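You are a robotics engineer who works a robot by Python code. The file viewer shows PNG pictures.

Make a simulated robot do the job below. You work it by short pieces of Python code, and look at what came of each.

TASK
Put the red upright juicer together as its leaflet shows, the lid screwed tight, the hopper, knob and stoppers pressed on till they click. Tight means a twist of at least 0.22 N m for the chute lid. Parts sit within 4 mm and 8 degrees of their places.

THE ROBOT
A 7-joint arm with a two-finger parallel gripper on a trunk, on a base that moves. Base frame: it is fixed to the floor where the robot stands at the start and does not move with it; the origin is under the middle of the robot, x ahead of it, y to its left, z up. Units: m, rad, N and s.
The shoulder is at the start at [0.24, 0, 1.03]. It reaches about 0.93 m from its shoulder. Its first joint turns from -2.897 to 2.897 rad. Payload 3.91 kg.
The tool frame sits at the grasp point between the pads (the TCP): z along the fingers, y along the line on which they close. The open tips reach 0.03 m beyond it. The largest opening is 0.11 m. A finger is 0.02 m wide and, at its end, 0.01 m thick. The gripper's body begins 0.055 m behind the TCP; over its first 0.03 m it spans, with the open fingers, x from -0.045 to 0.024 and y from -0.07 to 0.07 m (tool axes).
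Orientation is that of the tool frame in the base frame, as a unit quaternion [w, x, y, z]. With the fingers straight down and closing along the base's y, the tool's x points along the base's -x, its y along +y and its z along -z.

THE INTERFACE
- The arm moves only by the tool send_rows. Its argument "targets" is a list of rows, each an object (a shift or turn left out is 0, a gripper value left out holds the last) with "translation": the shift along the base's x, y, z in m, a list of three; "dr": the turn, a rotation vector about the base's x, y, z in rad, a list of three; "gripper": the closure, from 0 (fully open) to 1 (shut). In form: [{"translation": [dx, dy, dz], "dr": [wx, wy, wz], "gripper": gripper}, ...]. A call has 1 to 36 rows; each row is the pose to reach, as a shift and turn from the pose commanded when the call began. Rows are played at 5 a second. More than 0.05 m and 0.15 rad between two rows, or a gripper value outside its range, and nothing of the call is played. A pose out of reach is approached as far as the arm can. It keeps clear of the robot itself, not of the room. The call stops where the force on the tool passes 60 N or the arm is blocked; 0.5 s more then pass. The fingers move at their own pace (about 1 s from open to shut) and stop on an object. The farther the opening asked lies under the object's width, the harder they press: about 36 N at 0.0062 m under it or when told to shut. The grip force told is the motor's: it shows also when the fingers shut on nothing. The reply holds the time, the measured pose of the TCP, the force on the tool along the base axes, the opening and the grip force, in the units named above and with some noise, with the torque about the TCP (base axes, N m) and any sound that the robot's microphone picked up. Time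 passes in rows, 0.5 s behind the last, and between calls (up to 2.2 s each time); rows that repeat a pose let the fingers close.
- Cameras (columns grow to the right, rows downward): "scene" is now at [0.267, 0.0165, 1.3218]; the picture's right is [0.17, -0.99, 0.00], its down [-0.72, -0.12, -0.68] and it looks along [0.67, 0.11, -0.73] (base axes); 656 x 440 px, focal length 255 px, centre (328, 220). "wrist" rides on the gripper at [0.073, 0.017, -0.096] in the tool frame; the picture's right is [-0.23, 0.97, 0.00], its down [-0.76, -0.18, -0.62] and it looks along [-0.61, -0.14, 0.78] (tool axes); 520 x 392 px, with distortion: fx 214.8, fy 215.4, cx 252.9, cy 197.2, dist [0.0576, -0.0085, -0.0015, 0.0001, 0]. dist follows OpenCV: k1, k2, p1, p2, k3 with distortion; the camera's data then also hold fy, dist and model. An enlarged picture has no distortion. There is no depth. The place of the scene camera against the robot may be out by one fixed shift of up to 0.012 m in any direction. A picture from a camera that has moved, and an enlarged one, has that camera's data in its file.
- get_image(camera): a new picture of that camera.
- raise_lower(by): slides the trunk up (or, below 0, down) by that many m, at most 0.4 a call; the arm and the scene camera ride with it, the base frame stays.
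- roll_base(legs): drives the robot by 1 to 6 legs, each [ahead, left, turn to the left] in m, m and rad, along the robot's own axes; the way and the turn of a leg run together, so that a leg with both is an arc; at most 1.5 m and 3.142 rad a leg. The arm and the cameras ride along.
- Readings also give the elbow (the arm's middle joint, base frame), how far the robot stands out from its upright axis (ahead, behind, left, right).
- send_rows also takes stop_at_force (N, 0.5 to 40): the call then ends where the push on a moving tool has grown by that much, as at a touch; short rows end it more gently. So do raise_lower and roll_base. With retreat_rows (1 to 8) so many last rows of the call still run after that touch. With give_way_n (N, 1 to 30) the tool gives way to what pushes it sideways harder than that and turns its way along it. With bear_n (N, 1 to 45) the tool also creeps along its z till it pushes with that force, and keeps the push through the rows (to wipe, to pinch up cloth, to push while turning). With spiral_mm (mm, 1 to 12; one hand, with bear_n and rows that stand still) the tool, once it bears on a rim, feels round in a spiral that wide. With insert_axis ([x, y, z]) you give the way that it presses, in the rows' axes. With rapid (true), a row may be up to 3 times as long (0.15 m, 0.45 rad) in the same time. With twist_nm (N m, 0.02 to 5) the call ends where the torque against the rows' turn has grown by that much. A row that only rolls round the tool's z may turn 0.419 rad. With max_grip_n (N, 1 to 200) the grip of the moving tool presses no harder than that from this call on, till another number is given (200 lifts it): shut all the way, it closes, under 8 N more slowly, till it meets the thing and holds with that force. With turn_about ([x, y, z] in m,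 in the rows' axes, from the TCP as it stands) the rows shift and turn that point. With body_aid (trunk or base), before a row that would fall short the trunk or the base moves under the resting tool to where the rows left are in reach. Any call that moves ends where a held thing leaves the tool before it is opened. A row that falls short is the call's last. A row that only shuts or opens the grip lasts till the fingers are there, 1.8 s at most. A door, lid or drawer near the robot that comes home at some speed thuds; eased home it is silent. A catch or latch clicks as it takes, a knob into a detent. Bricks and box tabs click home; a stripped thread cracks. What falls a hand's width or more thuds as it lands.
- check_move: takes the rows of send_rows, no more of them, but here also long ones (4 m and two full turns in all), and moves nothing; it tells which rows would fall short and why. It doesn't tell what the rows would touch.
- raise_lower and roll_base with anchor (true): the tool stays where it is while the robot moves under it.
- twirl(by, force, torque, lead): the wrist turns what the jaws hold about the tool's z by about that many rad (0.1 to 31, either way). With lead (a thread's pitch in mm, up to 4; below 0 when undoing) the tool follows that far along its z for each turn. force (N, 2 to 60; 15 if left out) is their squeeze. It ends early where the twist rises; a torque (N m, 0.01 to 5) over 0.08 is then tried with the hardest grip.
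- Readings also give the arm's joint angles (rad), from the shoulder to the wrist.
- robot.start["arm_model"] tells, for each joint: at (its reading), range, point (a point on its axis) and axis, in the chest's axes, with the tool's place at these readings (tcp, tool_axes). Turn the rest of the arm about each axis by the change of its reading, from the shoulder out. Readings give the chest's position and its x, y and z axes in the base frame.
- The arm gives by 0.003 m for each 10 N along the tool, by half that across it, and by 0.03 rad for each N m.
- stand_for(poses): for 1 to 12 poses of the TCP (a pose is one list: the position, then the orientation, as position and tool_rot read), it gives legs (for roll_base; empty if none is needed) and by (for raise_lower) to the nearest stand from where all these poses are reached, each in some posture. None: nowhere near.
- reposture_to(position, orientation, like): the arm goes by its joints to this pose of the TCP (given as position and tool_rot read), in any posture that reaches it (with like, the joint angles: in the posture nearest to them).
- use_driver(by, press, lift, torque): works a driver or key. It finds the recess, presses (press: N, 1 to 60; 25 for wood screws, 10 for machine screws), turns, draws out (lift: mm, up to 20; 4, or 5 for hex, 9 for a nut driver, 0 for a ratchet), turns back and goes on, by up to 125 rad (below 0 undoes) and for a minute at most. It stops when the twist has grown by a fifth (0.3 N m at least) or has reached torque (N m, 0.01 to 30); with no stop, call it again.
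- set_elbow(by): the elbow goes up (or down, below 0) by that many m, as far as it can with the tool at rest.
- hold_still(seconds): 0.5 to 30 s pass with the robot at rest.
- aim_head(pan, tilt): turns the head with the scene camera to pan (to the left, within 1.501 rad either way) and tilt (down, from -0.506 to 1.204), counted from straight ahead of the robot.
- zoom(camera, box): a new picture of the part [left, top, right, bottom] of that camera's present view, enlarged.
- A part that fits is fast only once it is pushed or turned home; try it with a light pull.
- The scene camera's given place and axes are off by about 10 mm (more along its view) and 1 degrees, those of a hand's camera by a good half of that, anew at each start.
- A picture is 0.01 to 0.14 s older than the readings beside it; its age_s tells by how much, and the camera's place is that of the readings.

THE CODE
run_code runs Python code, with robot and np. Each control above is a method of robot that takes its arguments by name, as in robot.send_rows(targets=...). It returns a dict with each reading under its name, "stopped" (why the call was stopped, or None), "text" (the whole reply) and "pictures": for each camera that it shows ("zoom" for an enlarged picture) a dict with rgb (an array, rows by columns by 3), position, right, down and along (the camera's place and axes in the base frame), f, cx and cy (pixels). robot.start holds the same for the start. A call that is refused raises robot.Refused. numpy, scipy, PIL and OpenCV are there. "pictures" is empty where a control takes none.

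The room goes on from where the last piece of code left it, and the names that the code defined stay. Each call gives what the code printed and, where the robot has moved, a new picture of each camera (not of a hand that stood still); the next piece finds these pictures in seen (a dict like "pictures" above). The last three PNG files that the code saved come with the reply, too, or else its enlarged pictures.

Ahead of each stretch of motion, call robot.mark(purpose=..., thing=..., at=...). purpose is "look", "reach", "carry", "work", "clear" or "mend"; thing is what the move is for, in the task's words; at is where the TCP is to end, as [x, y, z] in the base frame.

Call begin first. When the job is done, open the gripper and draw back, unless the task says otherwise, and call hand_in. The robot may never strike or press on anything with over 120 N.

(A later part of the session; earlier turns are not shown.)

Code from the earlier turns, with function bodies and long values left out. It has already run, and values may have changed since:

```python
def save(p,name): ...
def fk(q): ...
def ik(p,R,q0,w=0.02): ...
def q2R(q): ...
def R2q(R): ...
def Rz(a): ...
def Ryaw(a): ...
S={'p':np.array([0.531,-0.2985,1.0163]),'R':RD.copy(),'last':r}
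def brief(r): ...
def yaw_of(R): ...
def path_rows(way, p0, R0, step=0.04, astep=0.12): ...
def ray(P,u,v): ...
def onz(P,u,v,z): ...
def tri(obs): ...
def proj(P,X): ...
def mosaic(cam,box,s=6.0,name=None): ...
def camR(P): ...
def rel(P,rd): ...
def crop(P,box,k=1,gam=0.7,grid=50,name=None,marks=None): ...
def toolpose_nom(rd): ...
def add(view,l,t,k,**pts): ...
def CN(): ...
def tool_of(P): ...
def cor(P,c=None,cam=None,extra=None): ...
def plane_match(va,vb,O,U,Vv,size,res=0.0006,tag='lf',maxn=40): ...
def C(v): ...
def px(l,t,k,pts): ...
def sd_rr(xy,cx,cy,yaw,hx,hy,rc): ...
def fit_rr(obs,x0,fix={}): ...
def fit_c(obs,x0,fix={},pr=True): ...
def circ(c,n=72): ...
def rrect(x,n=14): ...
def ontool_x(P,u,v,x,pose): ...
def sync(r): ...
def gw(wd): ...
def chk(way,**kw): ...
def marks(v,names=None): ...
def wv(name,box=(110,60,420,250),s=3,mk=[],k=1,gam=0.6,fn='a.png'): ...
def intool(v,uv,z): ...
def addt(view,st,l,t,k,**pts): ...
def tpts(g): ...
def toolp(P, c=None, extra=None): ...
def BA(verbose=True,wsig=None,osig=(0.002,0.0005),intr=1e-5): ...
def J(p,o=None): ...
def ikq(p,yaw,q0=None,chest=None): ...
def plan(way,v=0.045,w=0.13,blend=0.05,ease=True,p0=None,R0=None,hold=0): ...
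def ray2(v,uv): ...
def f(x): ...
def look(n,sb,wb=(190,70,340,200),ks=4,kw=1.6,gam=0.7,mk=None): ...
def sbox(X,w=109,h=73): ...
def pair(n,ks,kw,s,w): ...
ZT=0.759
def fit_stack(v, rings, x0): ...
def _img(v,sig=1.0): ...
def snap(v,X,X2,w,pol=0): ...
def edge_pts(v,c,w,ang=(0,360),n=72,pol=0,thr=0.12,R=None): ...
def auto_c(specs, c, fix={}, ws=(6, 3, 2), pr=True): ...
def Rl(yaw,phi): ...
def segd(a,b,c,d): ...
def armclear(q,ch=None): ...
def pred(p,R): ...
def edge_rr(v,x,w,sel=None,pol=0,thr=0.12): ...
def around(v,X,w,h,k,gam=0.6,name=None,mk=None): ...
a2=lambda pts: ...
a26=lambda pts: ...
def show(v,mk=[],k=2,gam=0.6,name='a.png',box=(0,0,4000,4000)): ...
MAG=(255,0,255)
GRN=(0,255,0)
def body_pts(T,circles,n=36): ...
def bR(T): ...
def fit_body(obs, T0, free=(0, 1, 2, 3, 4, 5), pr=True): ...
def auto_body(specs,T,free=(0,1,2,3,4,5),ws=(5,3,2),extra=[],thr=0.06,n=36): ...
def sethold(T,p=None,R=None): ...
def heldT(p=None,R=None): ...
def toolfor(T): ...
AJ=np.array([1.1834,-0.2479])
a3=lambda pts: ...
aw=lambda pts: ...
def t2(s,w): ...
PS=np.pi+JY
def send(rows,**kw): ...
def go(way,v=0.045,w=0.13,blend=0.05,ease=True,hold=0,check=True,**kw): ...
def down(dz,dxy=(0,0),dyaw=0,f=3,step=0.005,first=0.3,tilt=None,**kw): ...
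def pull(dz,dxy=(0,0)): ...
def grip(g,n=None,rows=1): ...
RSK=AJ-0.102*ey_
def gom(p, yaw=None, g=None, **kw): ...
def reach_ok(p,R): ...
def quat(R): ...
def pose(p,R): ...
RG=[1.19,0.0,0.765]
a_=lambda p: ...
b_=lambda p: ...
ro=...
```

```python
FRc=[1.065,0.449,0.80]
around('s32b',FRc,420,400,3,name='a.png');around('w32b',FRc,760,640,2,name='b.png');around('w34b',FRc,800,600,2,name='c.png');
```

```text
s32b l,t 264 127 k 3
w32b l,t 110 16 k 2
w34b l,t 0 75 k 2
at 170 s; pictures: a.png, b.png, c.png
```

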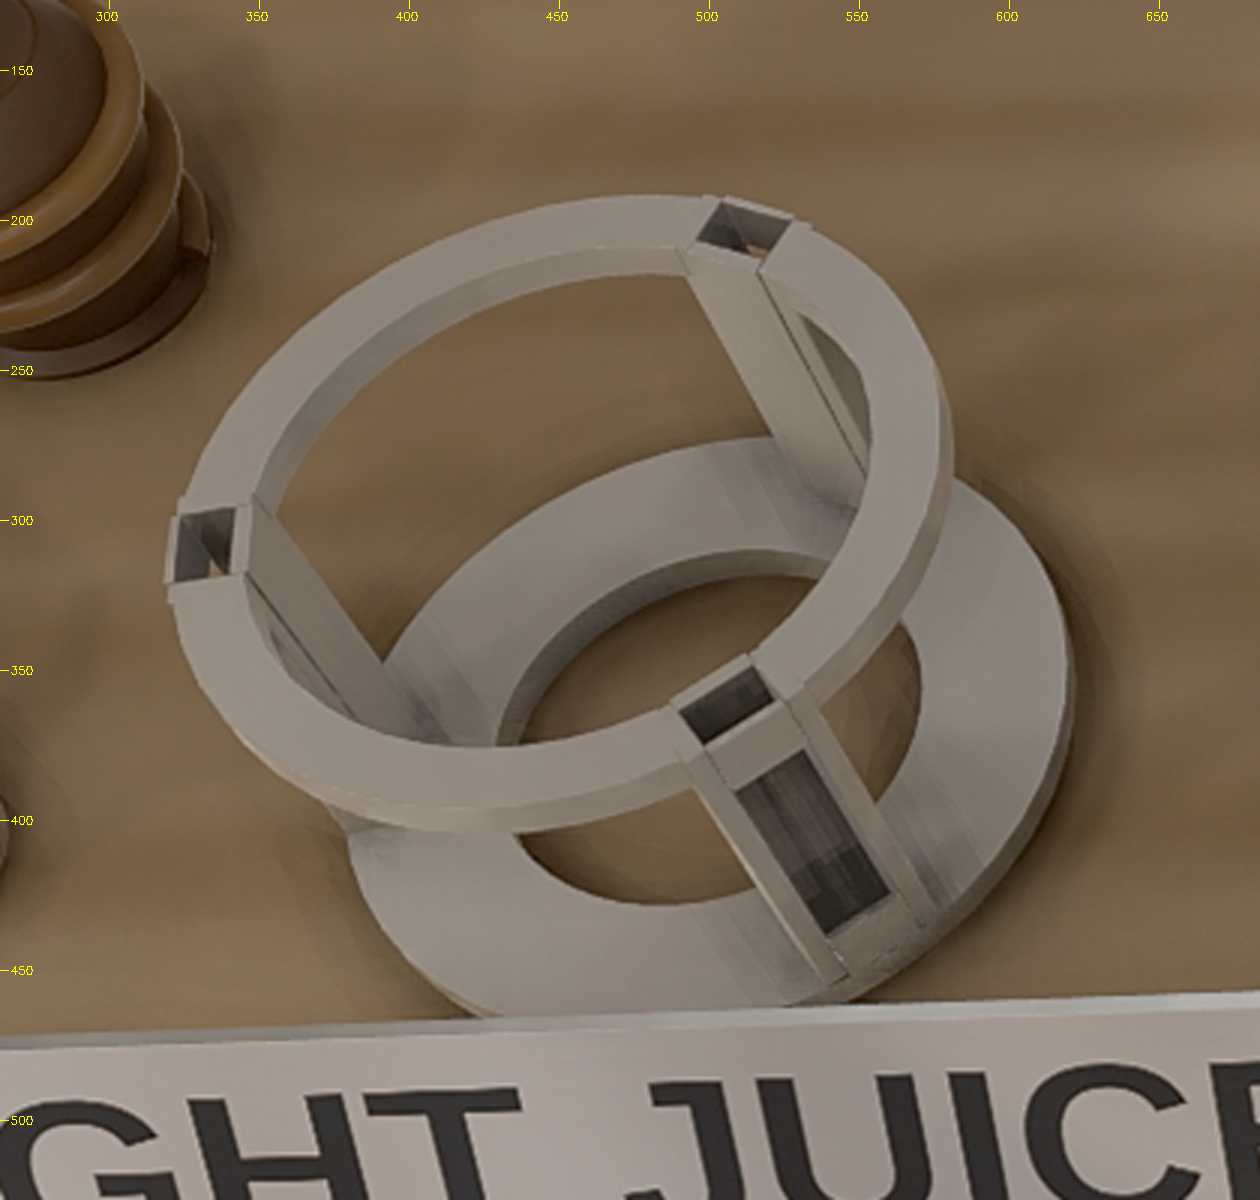

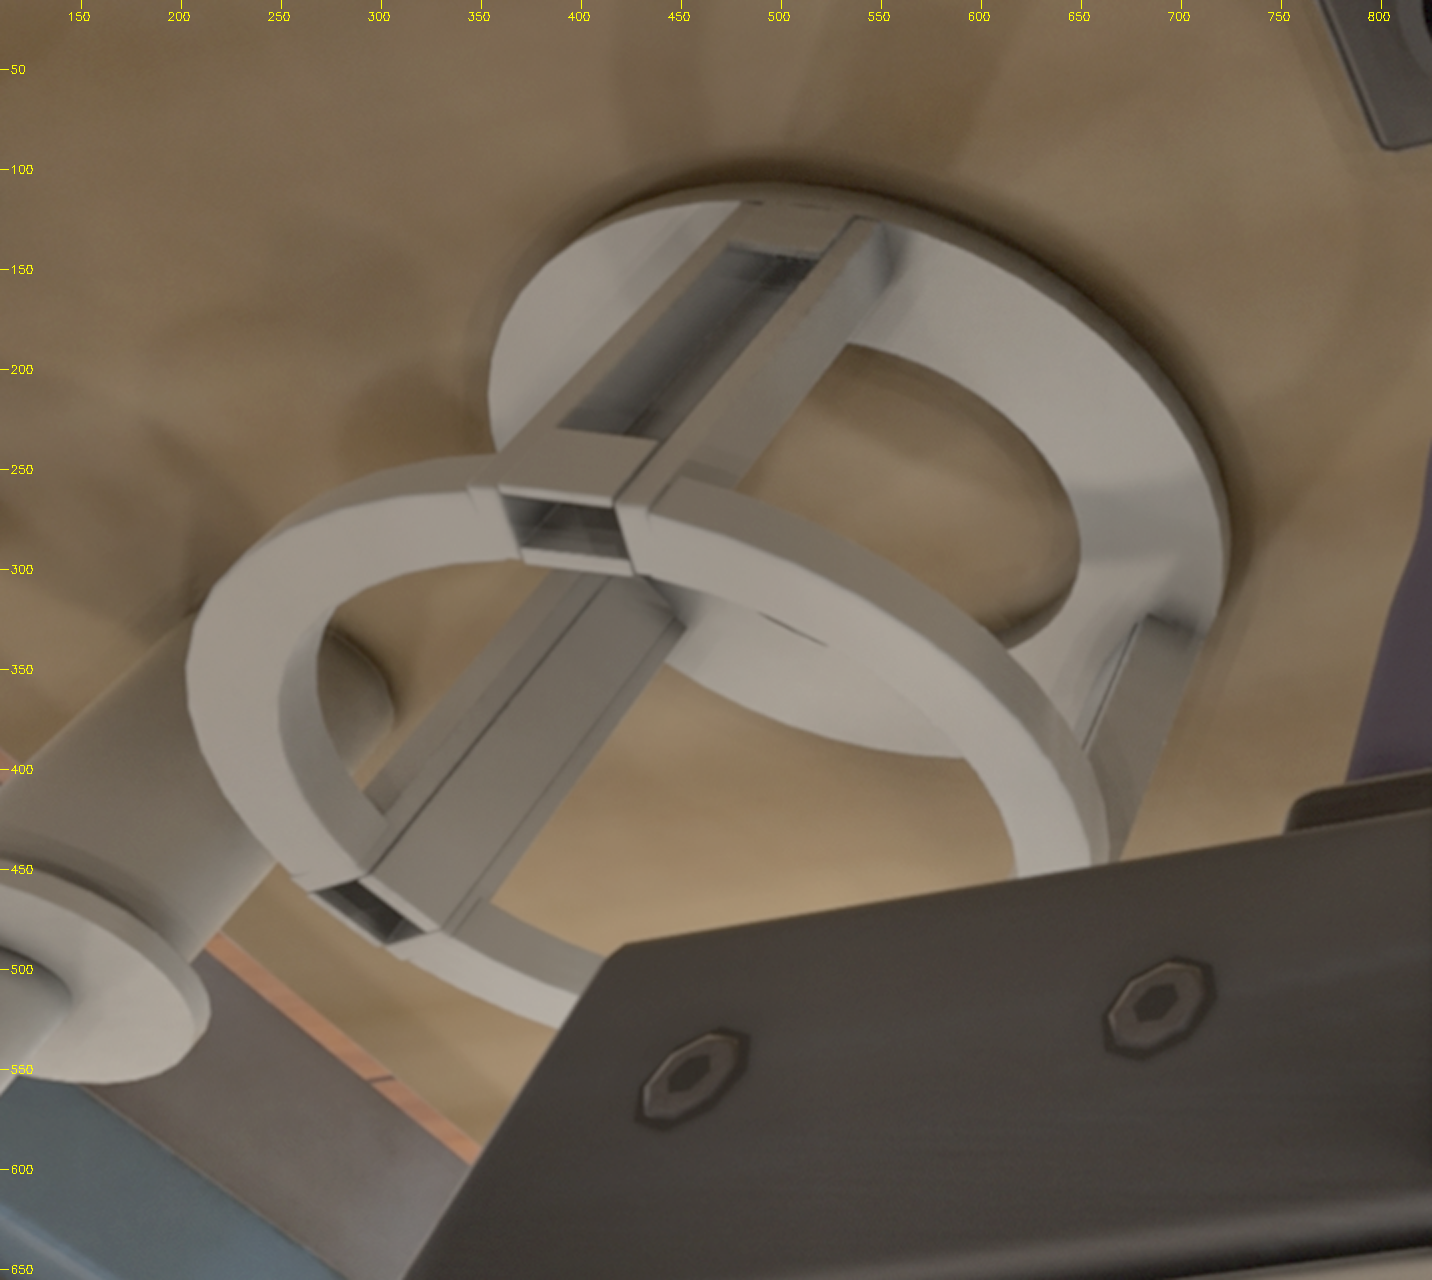

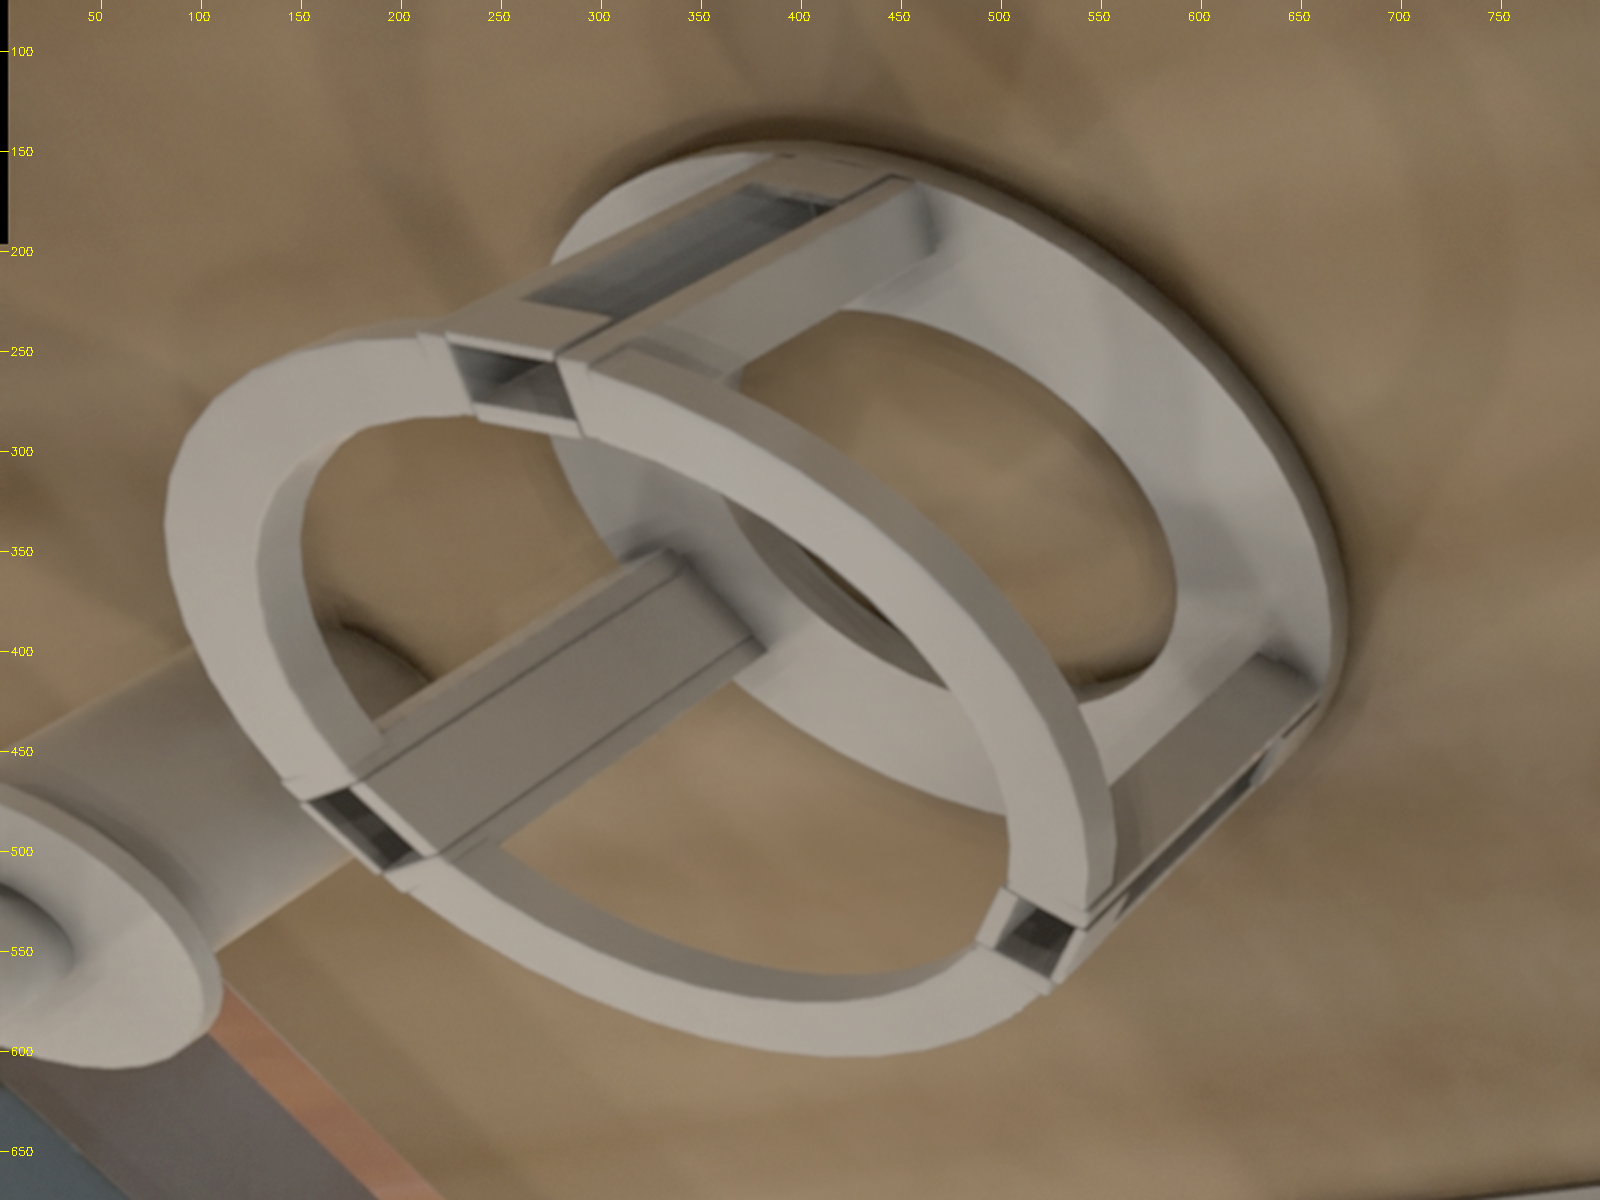

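```python
a_=lambda p:px(264,127,3,p);b_=lambda p:px(110,16,2,p);c_=lambda p:px(0,75,2,p)
fo=fit_c([('s32b',a_([(640,194),(400,253),(230,415),(215,710),(490,806),(938,430),(870,600),(880,275)])),('w32b',b_([(186,670),(400,497),(800,562),(1000,700),(520,1018)])),('w34b',c_([(164,530),(330,343),(800,460),(1000,650),(860,1056),(560,985)]))],[1.065,0.449,0.833,0.059])
fi=fit_c([('s32b',a_([(630,247),(400,318),(300,410),(470,746),(870,420),(820,580)])),('w32b',b_([(278,710),(440,567),(800,632),(950,745)])),('w34b',c_([(256,570),(400,417),(750,510),(950,690),(820,1002),(560,933)]))],[1.065,0.449,0.833,0.048],fix={'z':fo[2]})
fb=fit_c([('s32b',a_([(740,437),(500,535),(1066,660),(1020,535),(370,920),(1000,860)])),('w32b',b_([(488,390),(700,203),(1000,280),(1222,540),(900,753)])),('w34b',c_([(700,158),(1100,280),(1330,620),(900,785)]))],[1.065,0.449,0.765,0.06])
fbi=fit_c([('s32b',a_([(760,549),(560,630),(921,680),(660,905)])),('w32b',b_([(950,377),(1081,550)])),('w34b',c_([(900,318),(1100,430),(1177,590)]))],[1.065,0.449,0.765,0.04],fix={'z':fb[2]})
sl={'A':(a_([(724,201),(794,220),(771,259),(696,240)]),c_([(450,342),(554,362),(577,421),(475,404)])),'B':(a_([(176,516),(235,507),(230,574),(174,581)]),c_([(304,803),(350,787),(424,855),(384,872)])),'C':(a_([(678,710),(755,665),(777,700),(705,745)]),c_([(1018,895),(1077,927),(1051,977),(996,948)]))}
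for k,(u,w_) in sl.items():
    Pa=np.array([onz(C('s32b'),*x,fo[2]) for x in u]);Pb=np.array([onz(C('w34b'),*x,fo[2]) for x in w_])
    for P_ in (Pa,Pb):
        m=P_.mean(0)[:2]-fo[:2];print(k,P_.mean(0).round(4),'r %.4f ang %.4f'%(np.linalg.norm(m),np.arctan2(m[1],m[0])),np.linalg.norm(np.roll(P_,1,0)-P_,axis=1).round(4))
print('ring thickness',fit_c([('s32b',a_([(640,273),(450,321),(350,392)]))],[*fi[:2],0.825,fi[3]],fix={'cx':fi[0],'cy':fi[1],'r':fi[3]}))
```

```text
{'cx': 1.0633, 'cy': 0.4471, 'z': 0.8372, 'r': 0.0594} res [-0.1  1.1 -1.   0.4 -0.2 -0.3 -1.2  0.3 -0.7 -0.2  1.   0.6 -0.5  0.4 -0.4  0.5 -0.7  0.3  1.1]
{'cx': 1.0629, 'cy': 0.4471, 'z': 0.8372, 'r': 0.0485} res [-0.  -0.2 -0.4 -0.5  0.1  0.2 -0.4  0.3  0.6  0.1  0.6  0.1 -1.  -1.   0.2  0.6]
{'cx': 1.0625, 'cy': 0.4471, 'z': 0.7657, 'r': 0.0607} res [ 0.5 -0.3  0.1  0.1  0.2  1.1 -0.5  0.8 -1.   0.3 -1.9  0.2 -1.2 -1.1  0.4]
{'cx': 1.0629, 'cy': 0.4469, 'z': 0.7657, 'r': 0.0358} res [ 0.1 -0.   0.   0.1  1.   0.4 -0.5 -0.2 -0.7]
A [1.1159 0.432  0.8372] r 0.0547 ang -0.2790 [0.0087 0.0132 0.0084 0.0139]
A [1.115  0.4336 0.8372] r 0.0535 ang -0.2545 [0.0088 0.0126 0.0084 0.0127]
B [1.0493 0.4998 0.8372] r 0.0546 ang 1.8305 [0.0128 0.009  0.0131 0.0085]
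B [1.049  0.5006 0.8372] r 0.0554 ang 1.8321 [0.013  0.0091 0.0125 0.0085]
C [1.0243 0.4085 0.8372] r 0.0548 ang -2.3617 [0.0085 0.0129 0.008  0.0123]
C [1.0243 0.4094 0.8372] r 0.0542 ang -2.3740 [0.0126 0.0087 0.0125 0.0082]
{'cx': 1.0629, 'cy': 0.4471, 'z': 0.8305, 'r': 0.0485} res [-0.3  0.1  0.2]
ring thickness [1.0629 0.4471 0.8305 0.0485]
at 170 s; pictures: none, as the robot has not moved
```

```python
RGc=np.array([1.1886,-0.0027]);PR=PS+1.15
c0=S['cmd'][0]
way=[(c0+[0,0,0.03],None,None),(c0+[-0.012,0,0.085],None,None),([1.175,-0.13,1.06],PS+0.7,gw(0.062)),([RGc[0],RGc[1]+0.008,0.99],PR,None),([*RGc,0.835],None,None)]
chk(way);print(pred([*RGc,0.793],Ryaw(PR)))
robot.mark(purpose='clear',thing='green stopper',at=[*RSK,1.05])
r=grip(gw(0.033))
robot.mark(purpose='reach',thing='blue ring',at=[*RGc,0.793])
r=go(way,blend=[0.012,0.025,0.05,0.05])
mk=[(circ([*RGc,0.7676,0.024],36),MAG)]
W=wv('w50',(170,50,360,220),s=6,mk=mk,k=1.2,fn='b.png');M=mosaic('scene',sbox([*RGc,0.80]),name='s50');show('s50',mk,2)
```

```text
16 rows: every row is in reach
(array([-0.2 ,  1.64,  2.08,  1.6 ,  1.5 ,  1.06, -2.28]), {'elbow': array([0.992, 0.245, 1.173]), 'upper': np.float64(0.159), 'fore': np.float64(0.204), 'elb': np.float64(0.185), 'wrist': np.float64(0.291)})
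t 171.2 TCP [ 1.198  -0.3486  0.9856] yaw -3.021 z [ 0.001  -0.0038] F [-0.1, 0.6, 0.0] T [0.01, 0.0, -0.02] w 0.0337 ff 0.1 stop: None
  q [0.614, 1.717, 1.794, 0.874, 1.312, 1.492, -1.227] elb [1.0042, -0.0418, 1.2094] chest [0.5746, 0.048, 1.1638]
  >> mean force: [0.14, 0.4, -1.23]
  >> joints allow a turn about the tool's z of: [4.189, -1.745]
t 174.9 TCP [ 1.1863 -0.0029  0.8345] yaw -1.869 z [-0.006  -0.0013] F [0.4, -0.9, -0.2] T [-0.01, 0.01, -0.01] w 0.0626 ff 0.3 stop: None
  q [-0.244, 1.662, 1.979, 1.646, 1.497, 1.162, -2.285] elb [0.9874, 0.2585, 1.1822] chest [0.5757, 0.0481, 1.163]
  >> joints allow a turn about the tool's z of: [5.236, -0.698]
  meas-cmd mm [-2.3 -0.2 -0.5] [-0.0013  0.006   0.0001]
at 175 s; pictures: scene, wrist, b.png, a.png
```

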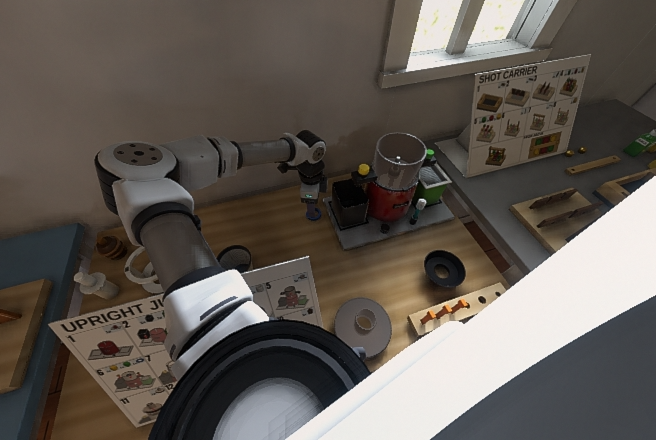

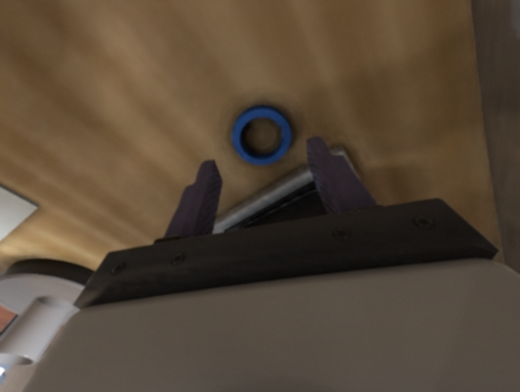

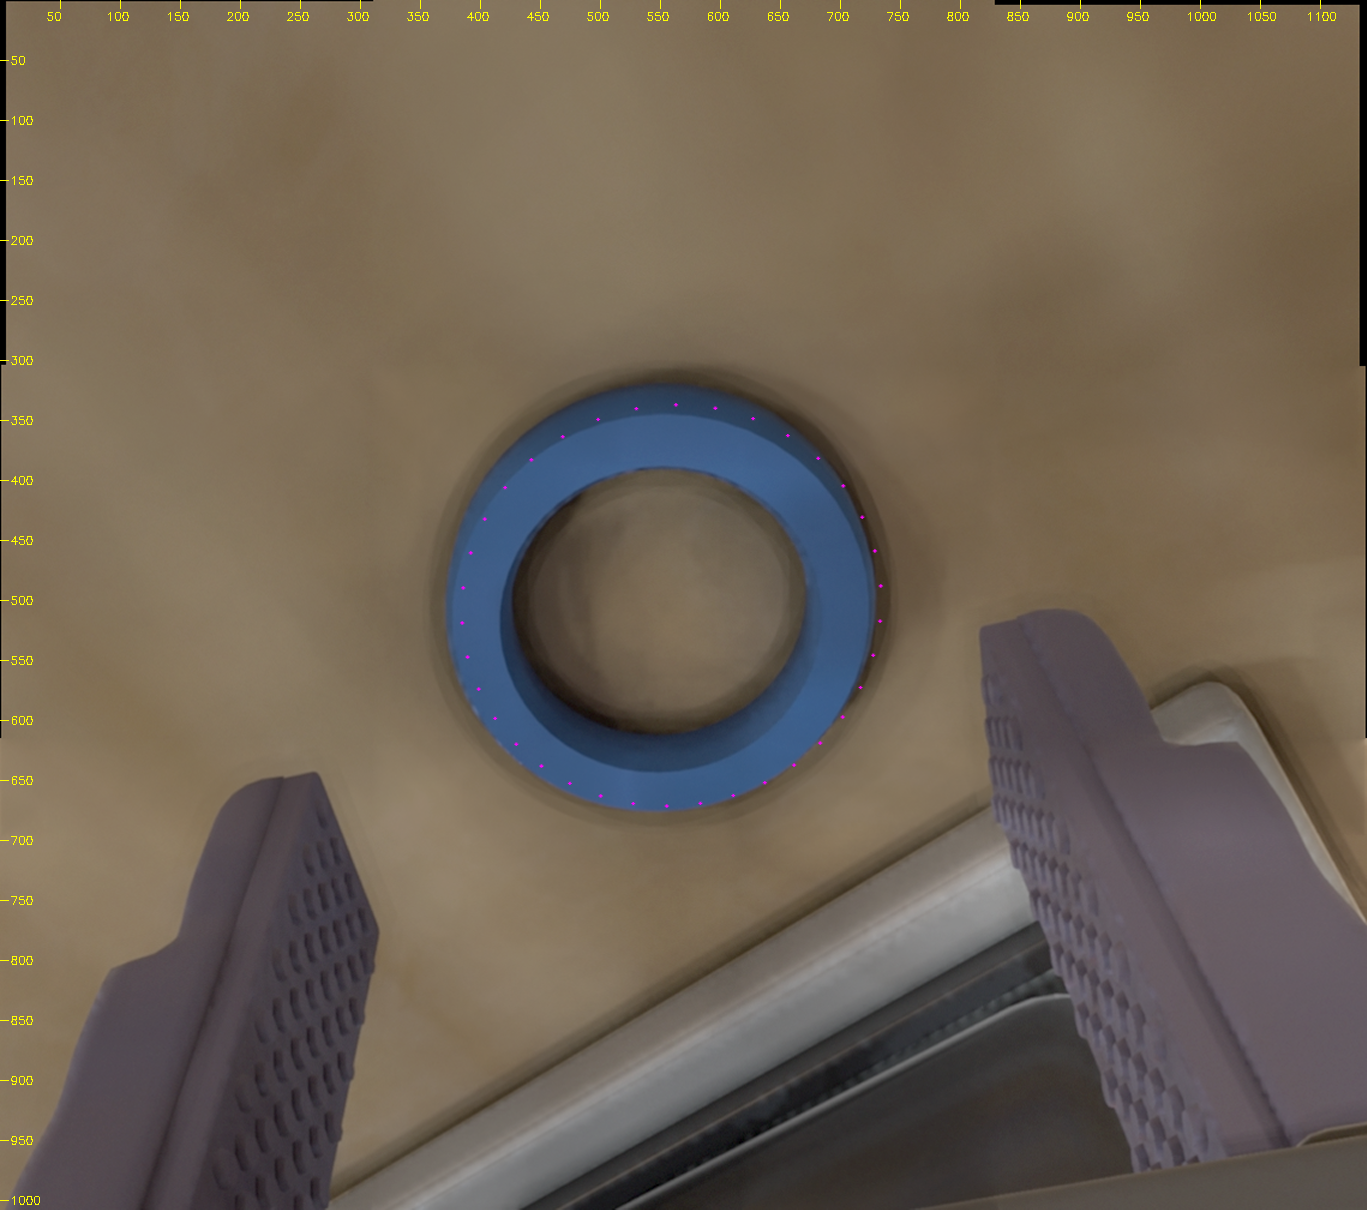

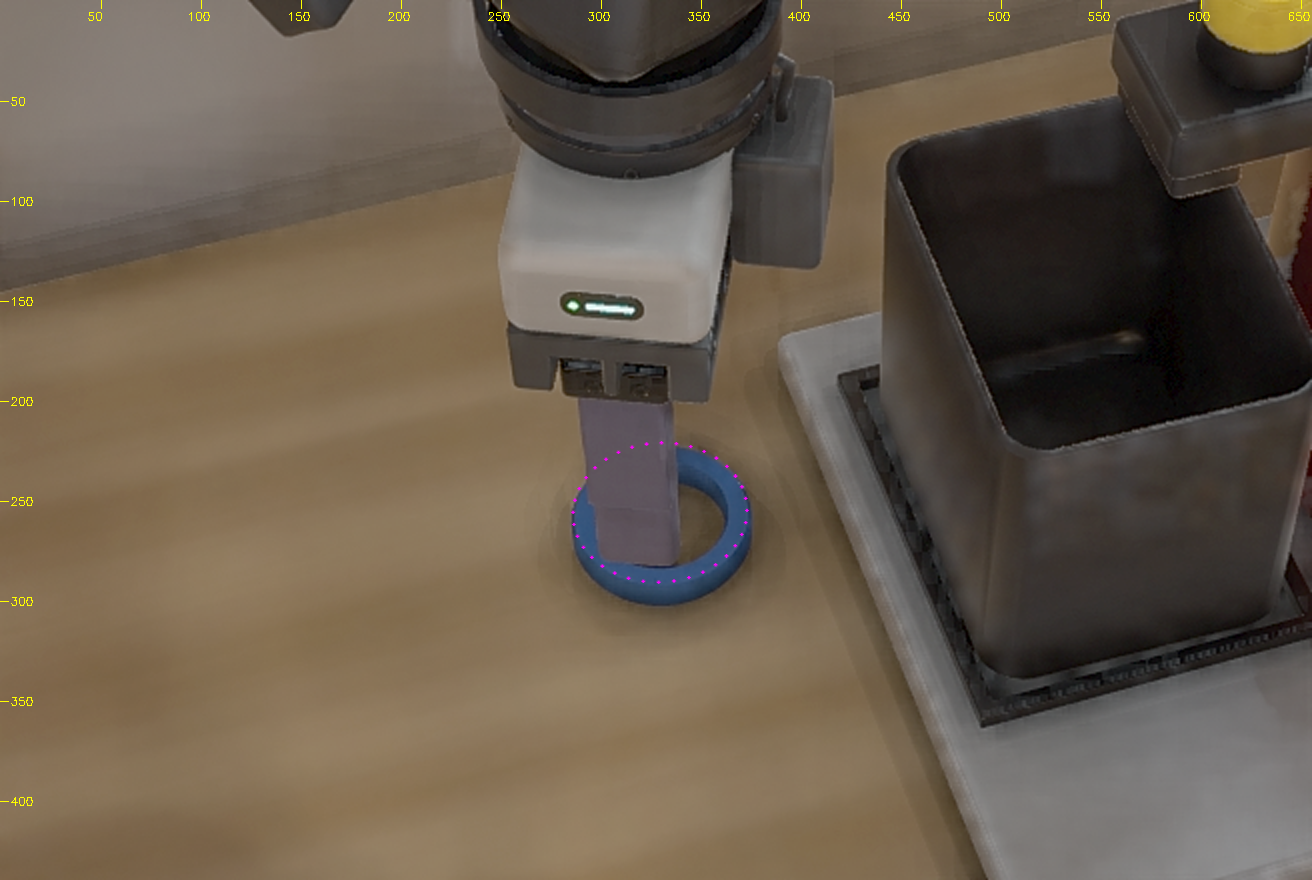

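```python
rw=fit_c([('w50',px(0,0,1.2,[(662,414),(452,610),(656,810),(869,612),(520,465),(808,470)]))],[*RGc,0.767,0.024],fix={'z':0.767})
rwi=fit_c([('w50',px(0,0,1.2,[(662,466),(500,620),(656,772),(822,615)]))],[*RGc,0.767,0.018],fix={'z':0.767})
r=gom([rw[0],rw[1],0.7922],PR,gw(0.058),v=0.018)
W=wv('w51',(170,70,360,220),s=6,k=1.2,fn='b.png');M=mosaic('scene',sbox([*RGc,0.80]),name='s51');show('s51',[],2)
```

```text
{'cx': 1.187, 'cy': -0.003, 'z': 0.767, 'r': 0.024} res [-0.1 -0.  -0.   0.1  0.2 -0.1]
{'cx': 1.1871, 'cy': -0.0031, 'z': 0.767, 'r': 0.0186} res [-0.  0. -0.  0.]
t 175.9 TCP [ 1.1872 -0.0015  0.7923] yaw -1.868 z [-0.0073  0.0001] F [-0.3, 0.8, -0.2] T [0.0, 0.02, 0.02] w 0.0585 ff 0.0 stop: None
  q [-0.218, 1.595, 2.032, 1.595, 1.548, 1.114, -2.283] elb [0.9876, 0.2542, 1.1566] chest [0.5757, 0.0481, 1.163]
  >> joints allow a turn about the tool's z of: [5.236, -0.698]
  meas-cmd mm [-2.1  1.2 -0.4] [0.0001 0.0073 0.0008]
at 176 s; pictures: scene, wrist, b.png, a.png
```

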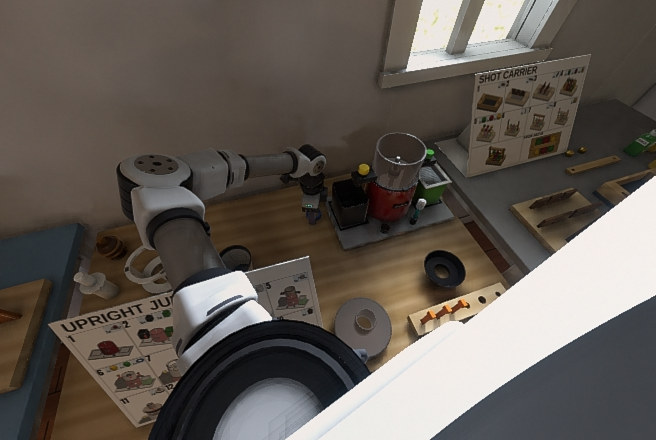

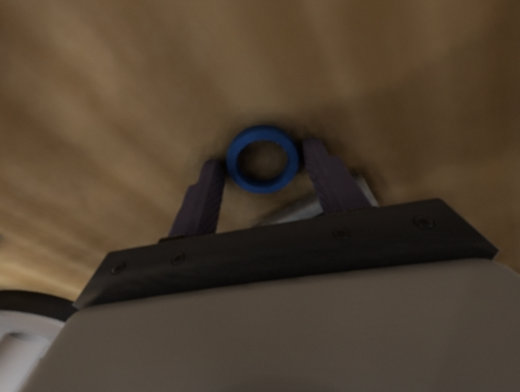

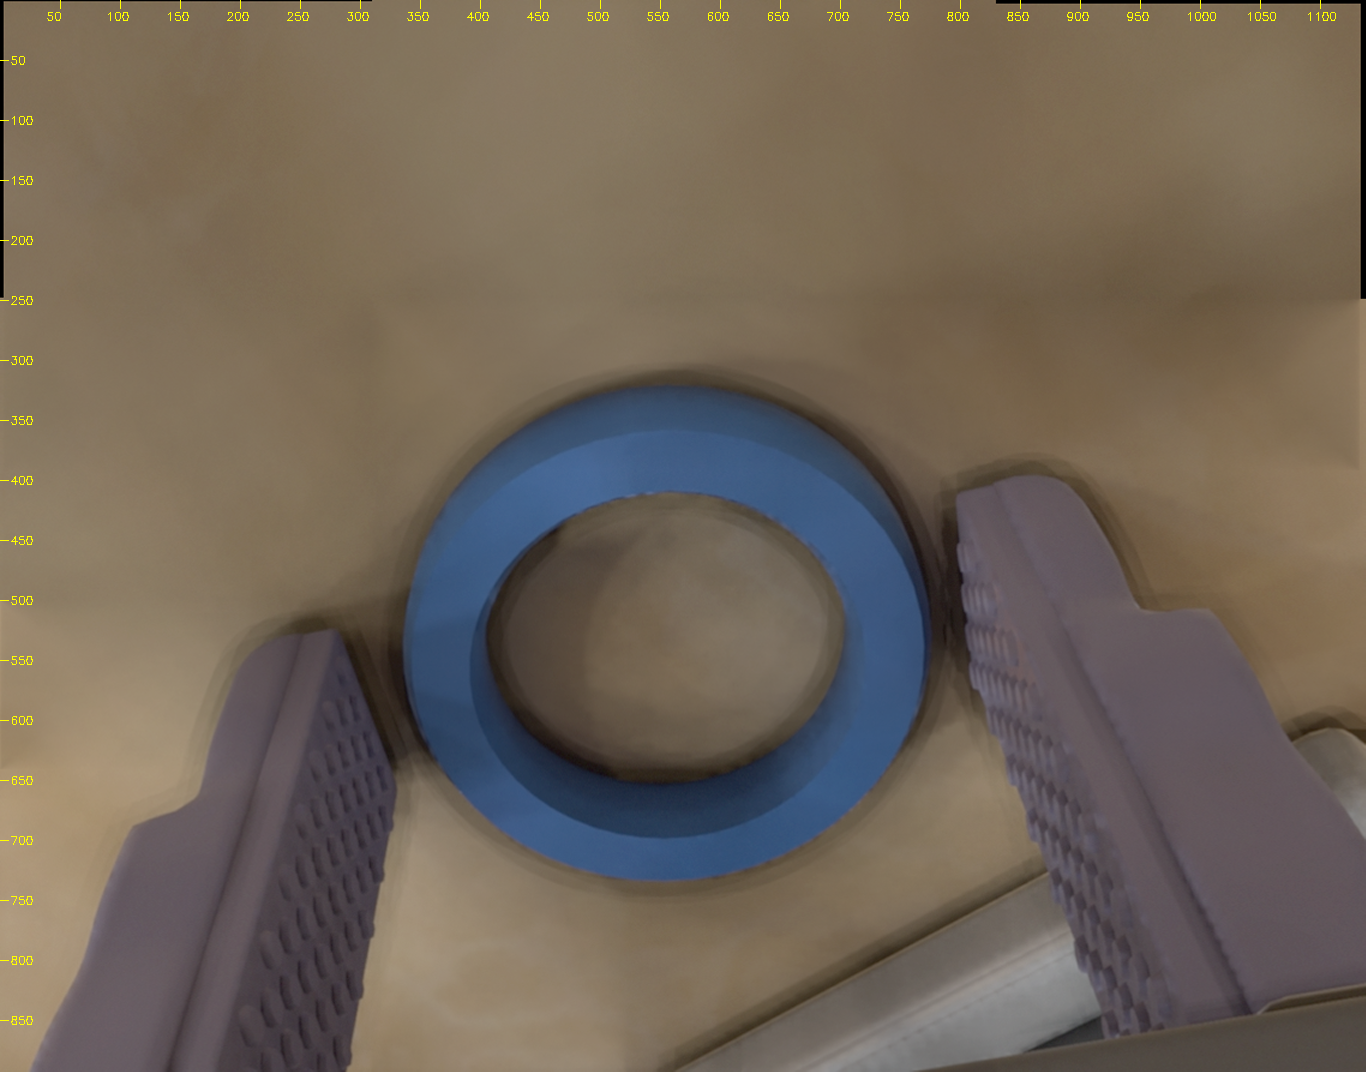

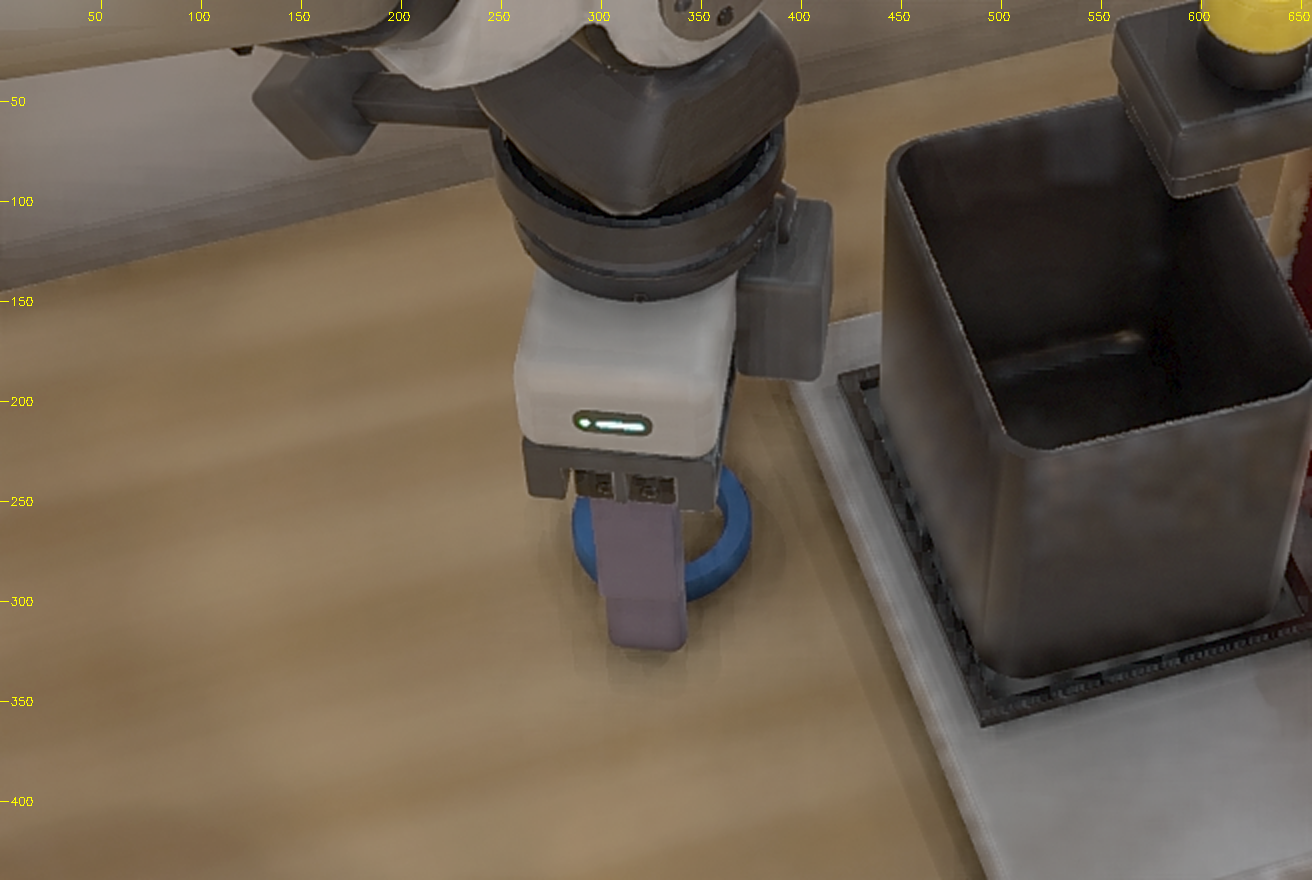

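```python
r=grip(1.0,16)
W=wv('w52',(170,70,360,220),s=6,k=1.2,fn='b.png')
rw=auto_c([('w52',(0,360),0)],[*rwi[:2],0.767,0.0186],fix={'z':0.767,'r':0.0186},ws=(8,4,2))
sethold(np.array([rw[0],rw[1],ZT,0,0,0]));show('w52',[(circ(rw,36),MAG)],1.2,name='b.png')
```

```text
t 177.1 TCP [ 1.1868 -0.0031  0.794 ] yaw -1.869 z [-0.007   0.0008] F [0.9, -0.6, 0.0] T [0.01, -0.02, 0.01] w 0.0481 ff 13.8 stop: None
  q [-0.218, 1.597, 2.03, 1.595, 1.546, 1.115, -2.281] elb [0.9876, 0.2542, 1.1566] chest [0.5756, 0.0481, 1.163]
  >> mean force: [0.02, 0.06, -0.03]
  >> joints allow a turn about the tool's z of: [5.236, -0.698]
{'cx': 1.1856, 'cy': -0.0043, 'z': 0.767, 'r': 0.0186} res rms 0.15 n 56
held at [-0.0015 -0.0006  0.035 ]
at 177 s; pictures: scene, wrist, b.png
```

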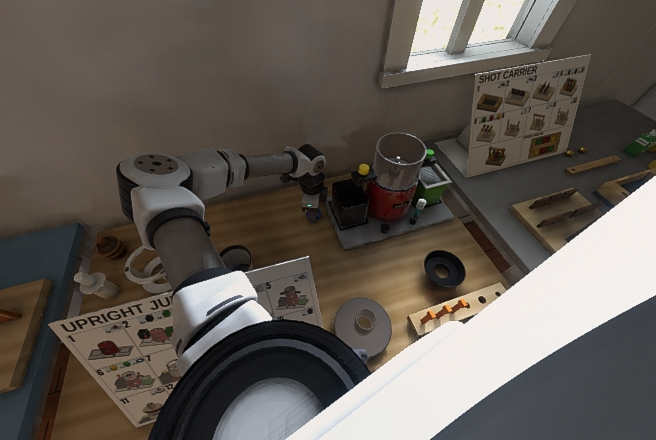

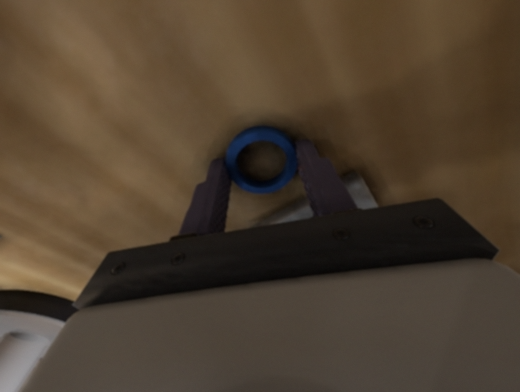

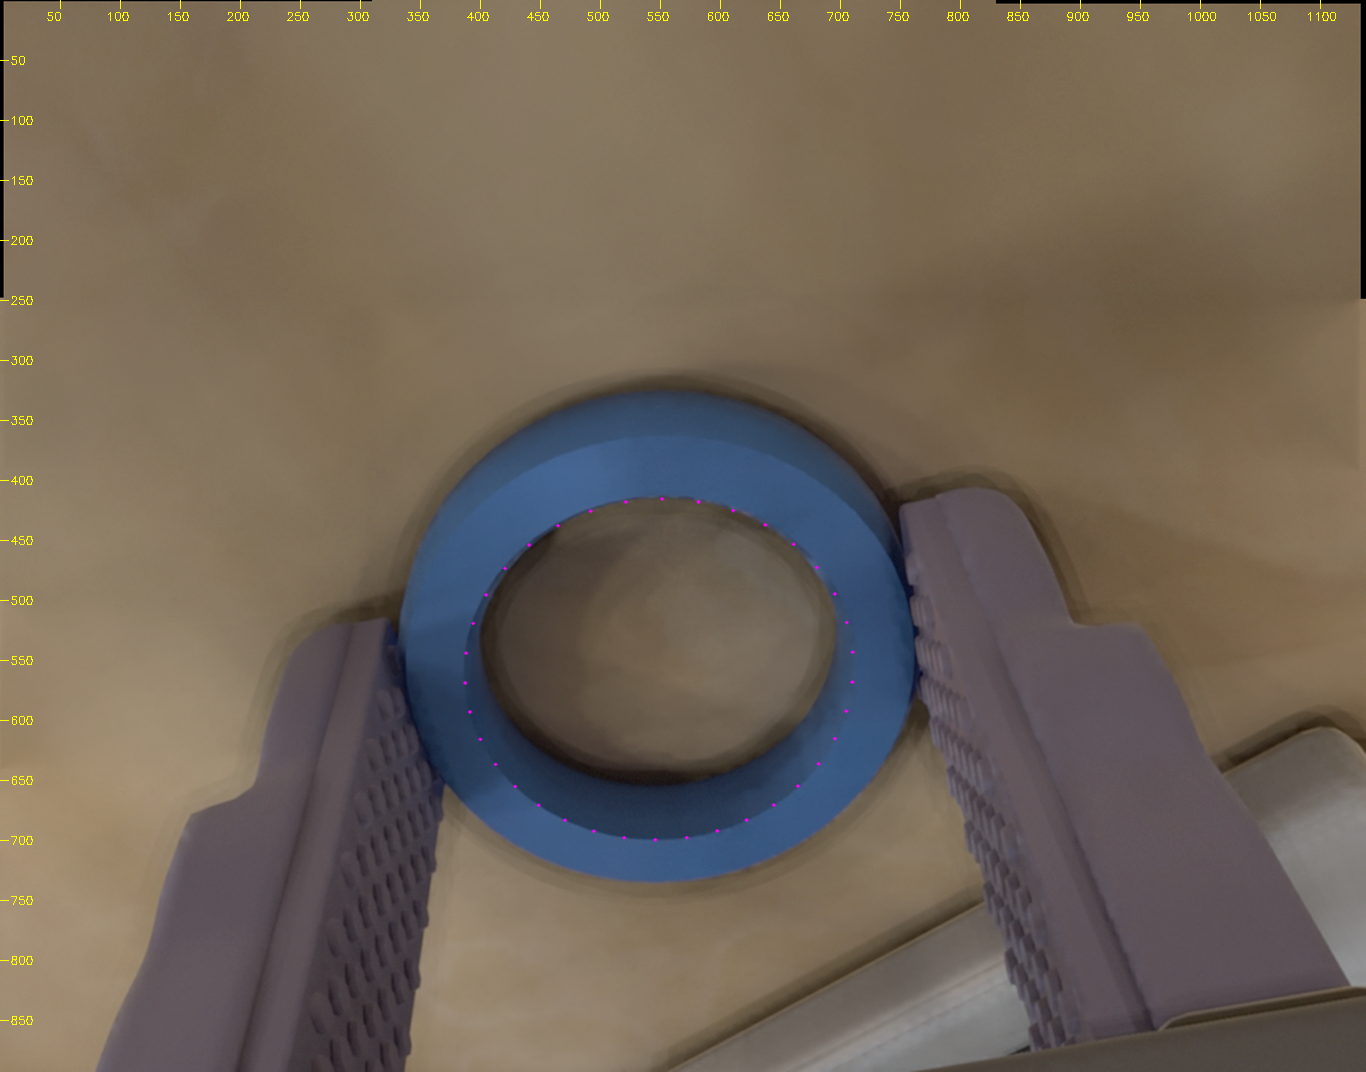

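```python
robot.mark(purpose='carry',thing='blue ring',at=[*AJ,0.95])
c0=S['cmd'][0];off=(Ryaw(PS)@S['h'][0])[:2];pA=AJ-off
r=go([(c0+[0,0.003,0.13],None,None),([1.185,-0.08,1.075],PS+0.6,None),([*pA,1.075],PS,None),([*pA,1.02],None,None),([*pA,0.975],None,None)],v=0.04,blend=[0.05,0.06,0.025,0.01])
Th=heldT();print(Th)
mk=[(circ([*Th[:2],Th[2]+0.008,0.0186],36),MAG),(circ([*AJ,0.9686,0.0045],12),GRN),(circ([*AJ,0.9235,0.0166],24),GRN)]
W=wv('w53',(170,70,360,220),s=6,mk=mk,k=1.2,fn='b.png');M=mosaic('scene',sbox([*AJ,0.97]),name='s53');show('s53',mk,2)
```

```text
t 180.8 TCP [ 1.1859 -0.2494  0.9727] yaw -3.018 z [0.0052 0.0078] F [-0.2, -0.2, 0.6] T [0.02, -0.03, 0.0] w 0.0481 ff 12.6 stop: None
  q [0.29, 1.744, 1.758, 1.306, 1.36, 1.445, -1.333] elb [1.0259, 0.0721, 1.2174] chest [0.5757, 0.0481, 1.163]
  >> joints allow a turn about the tool's z of: [4.189, -1.745]
  meas-cmd mm [ 1.  -1.1 -2.3] [ 0.0078 -0.0052  0.0009]
[ 1.1846 -0.2487  0.9378  0.0011 -0.0073 -1.1495]
at 181 s; pictures: scene, wrist, b.png, a.png
```

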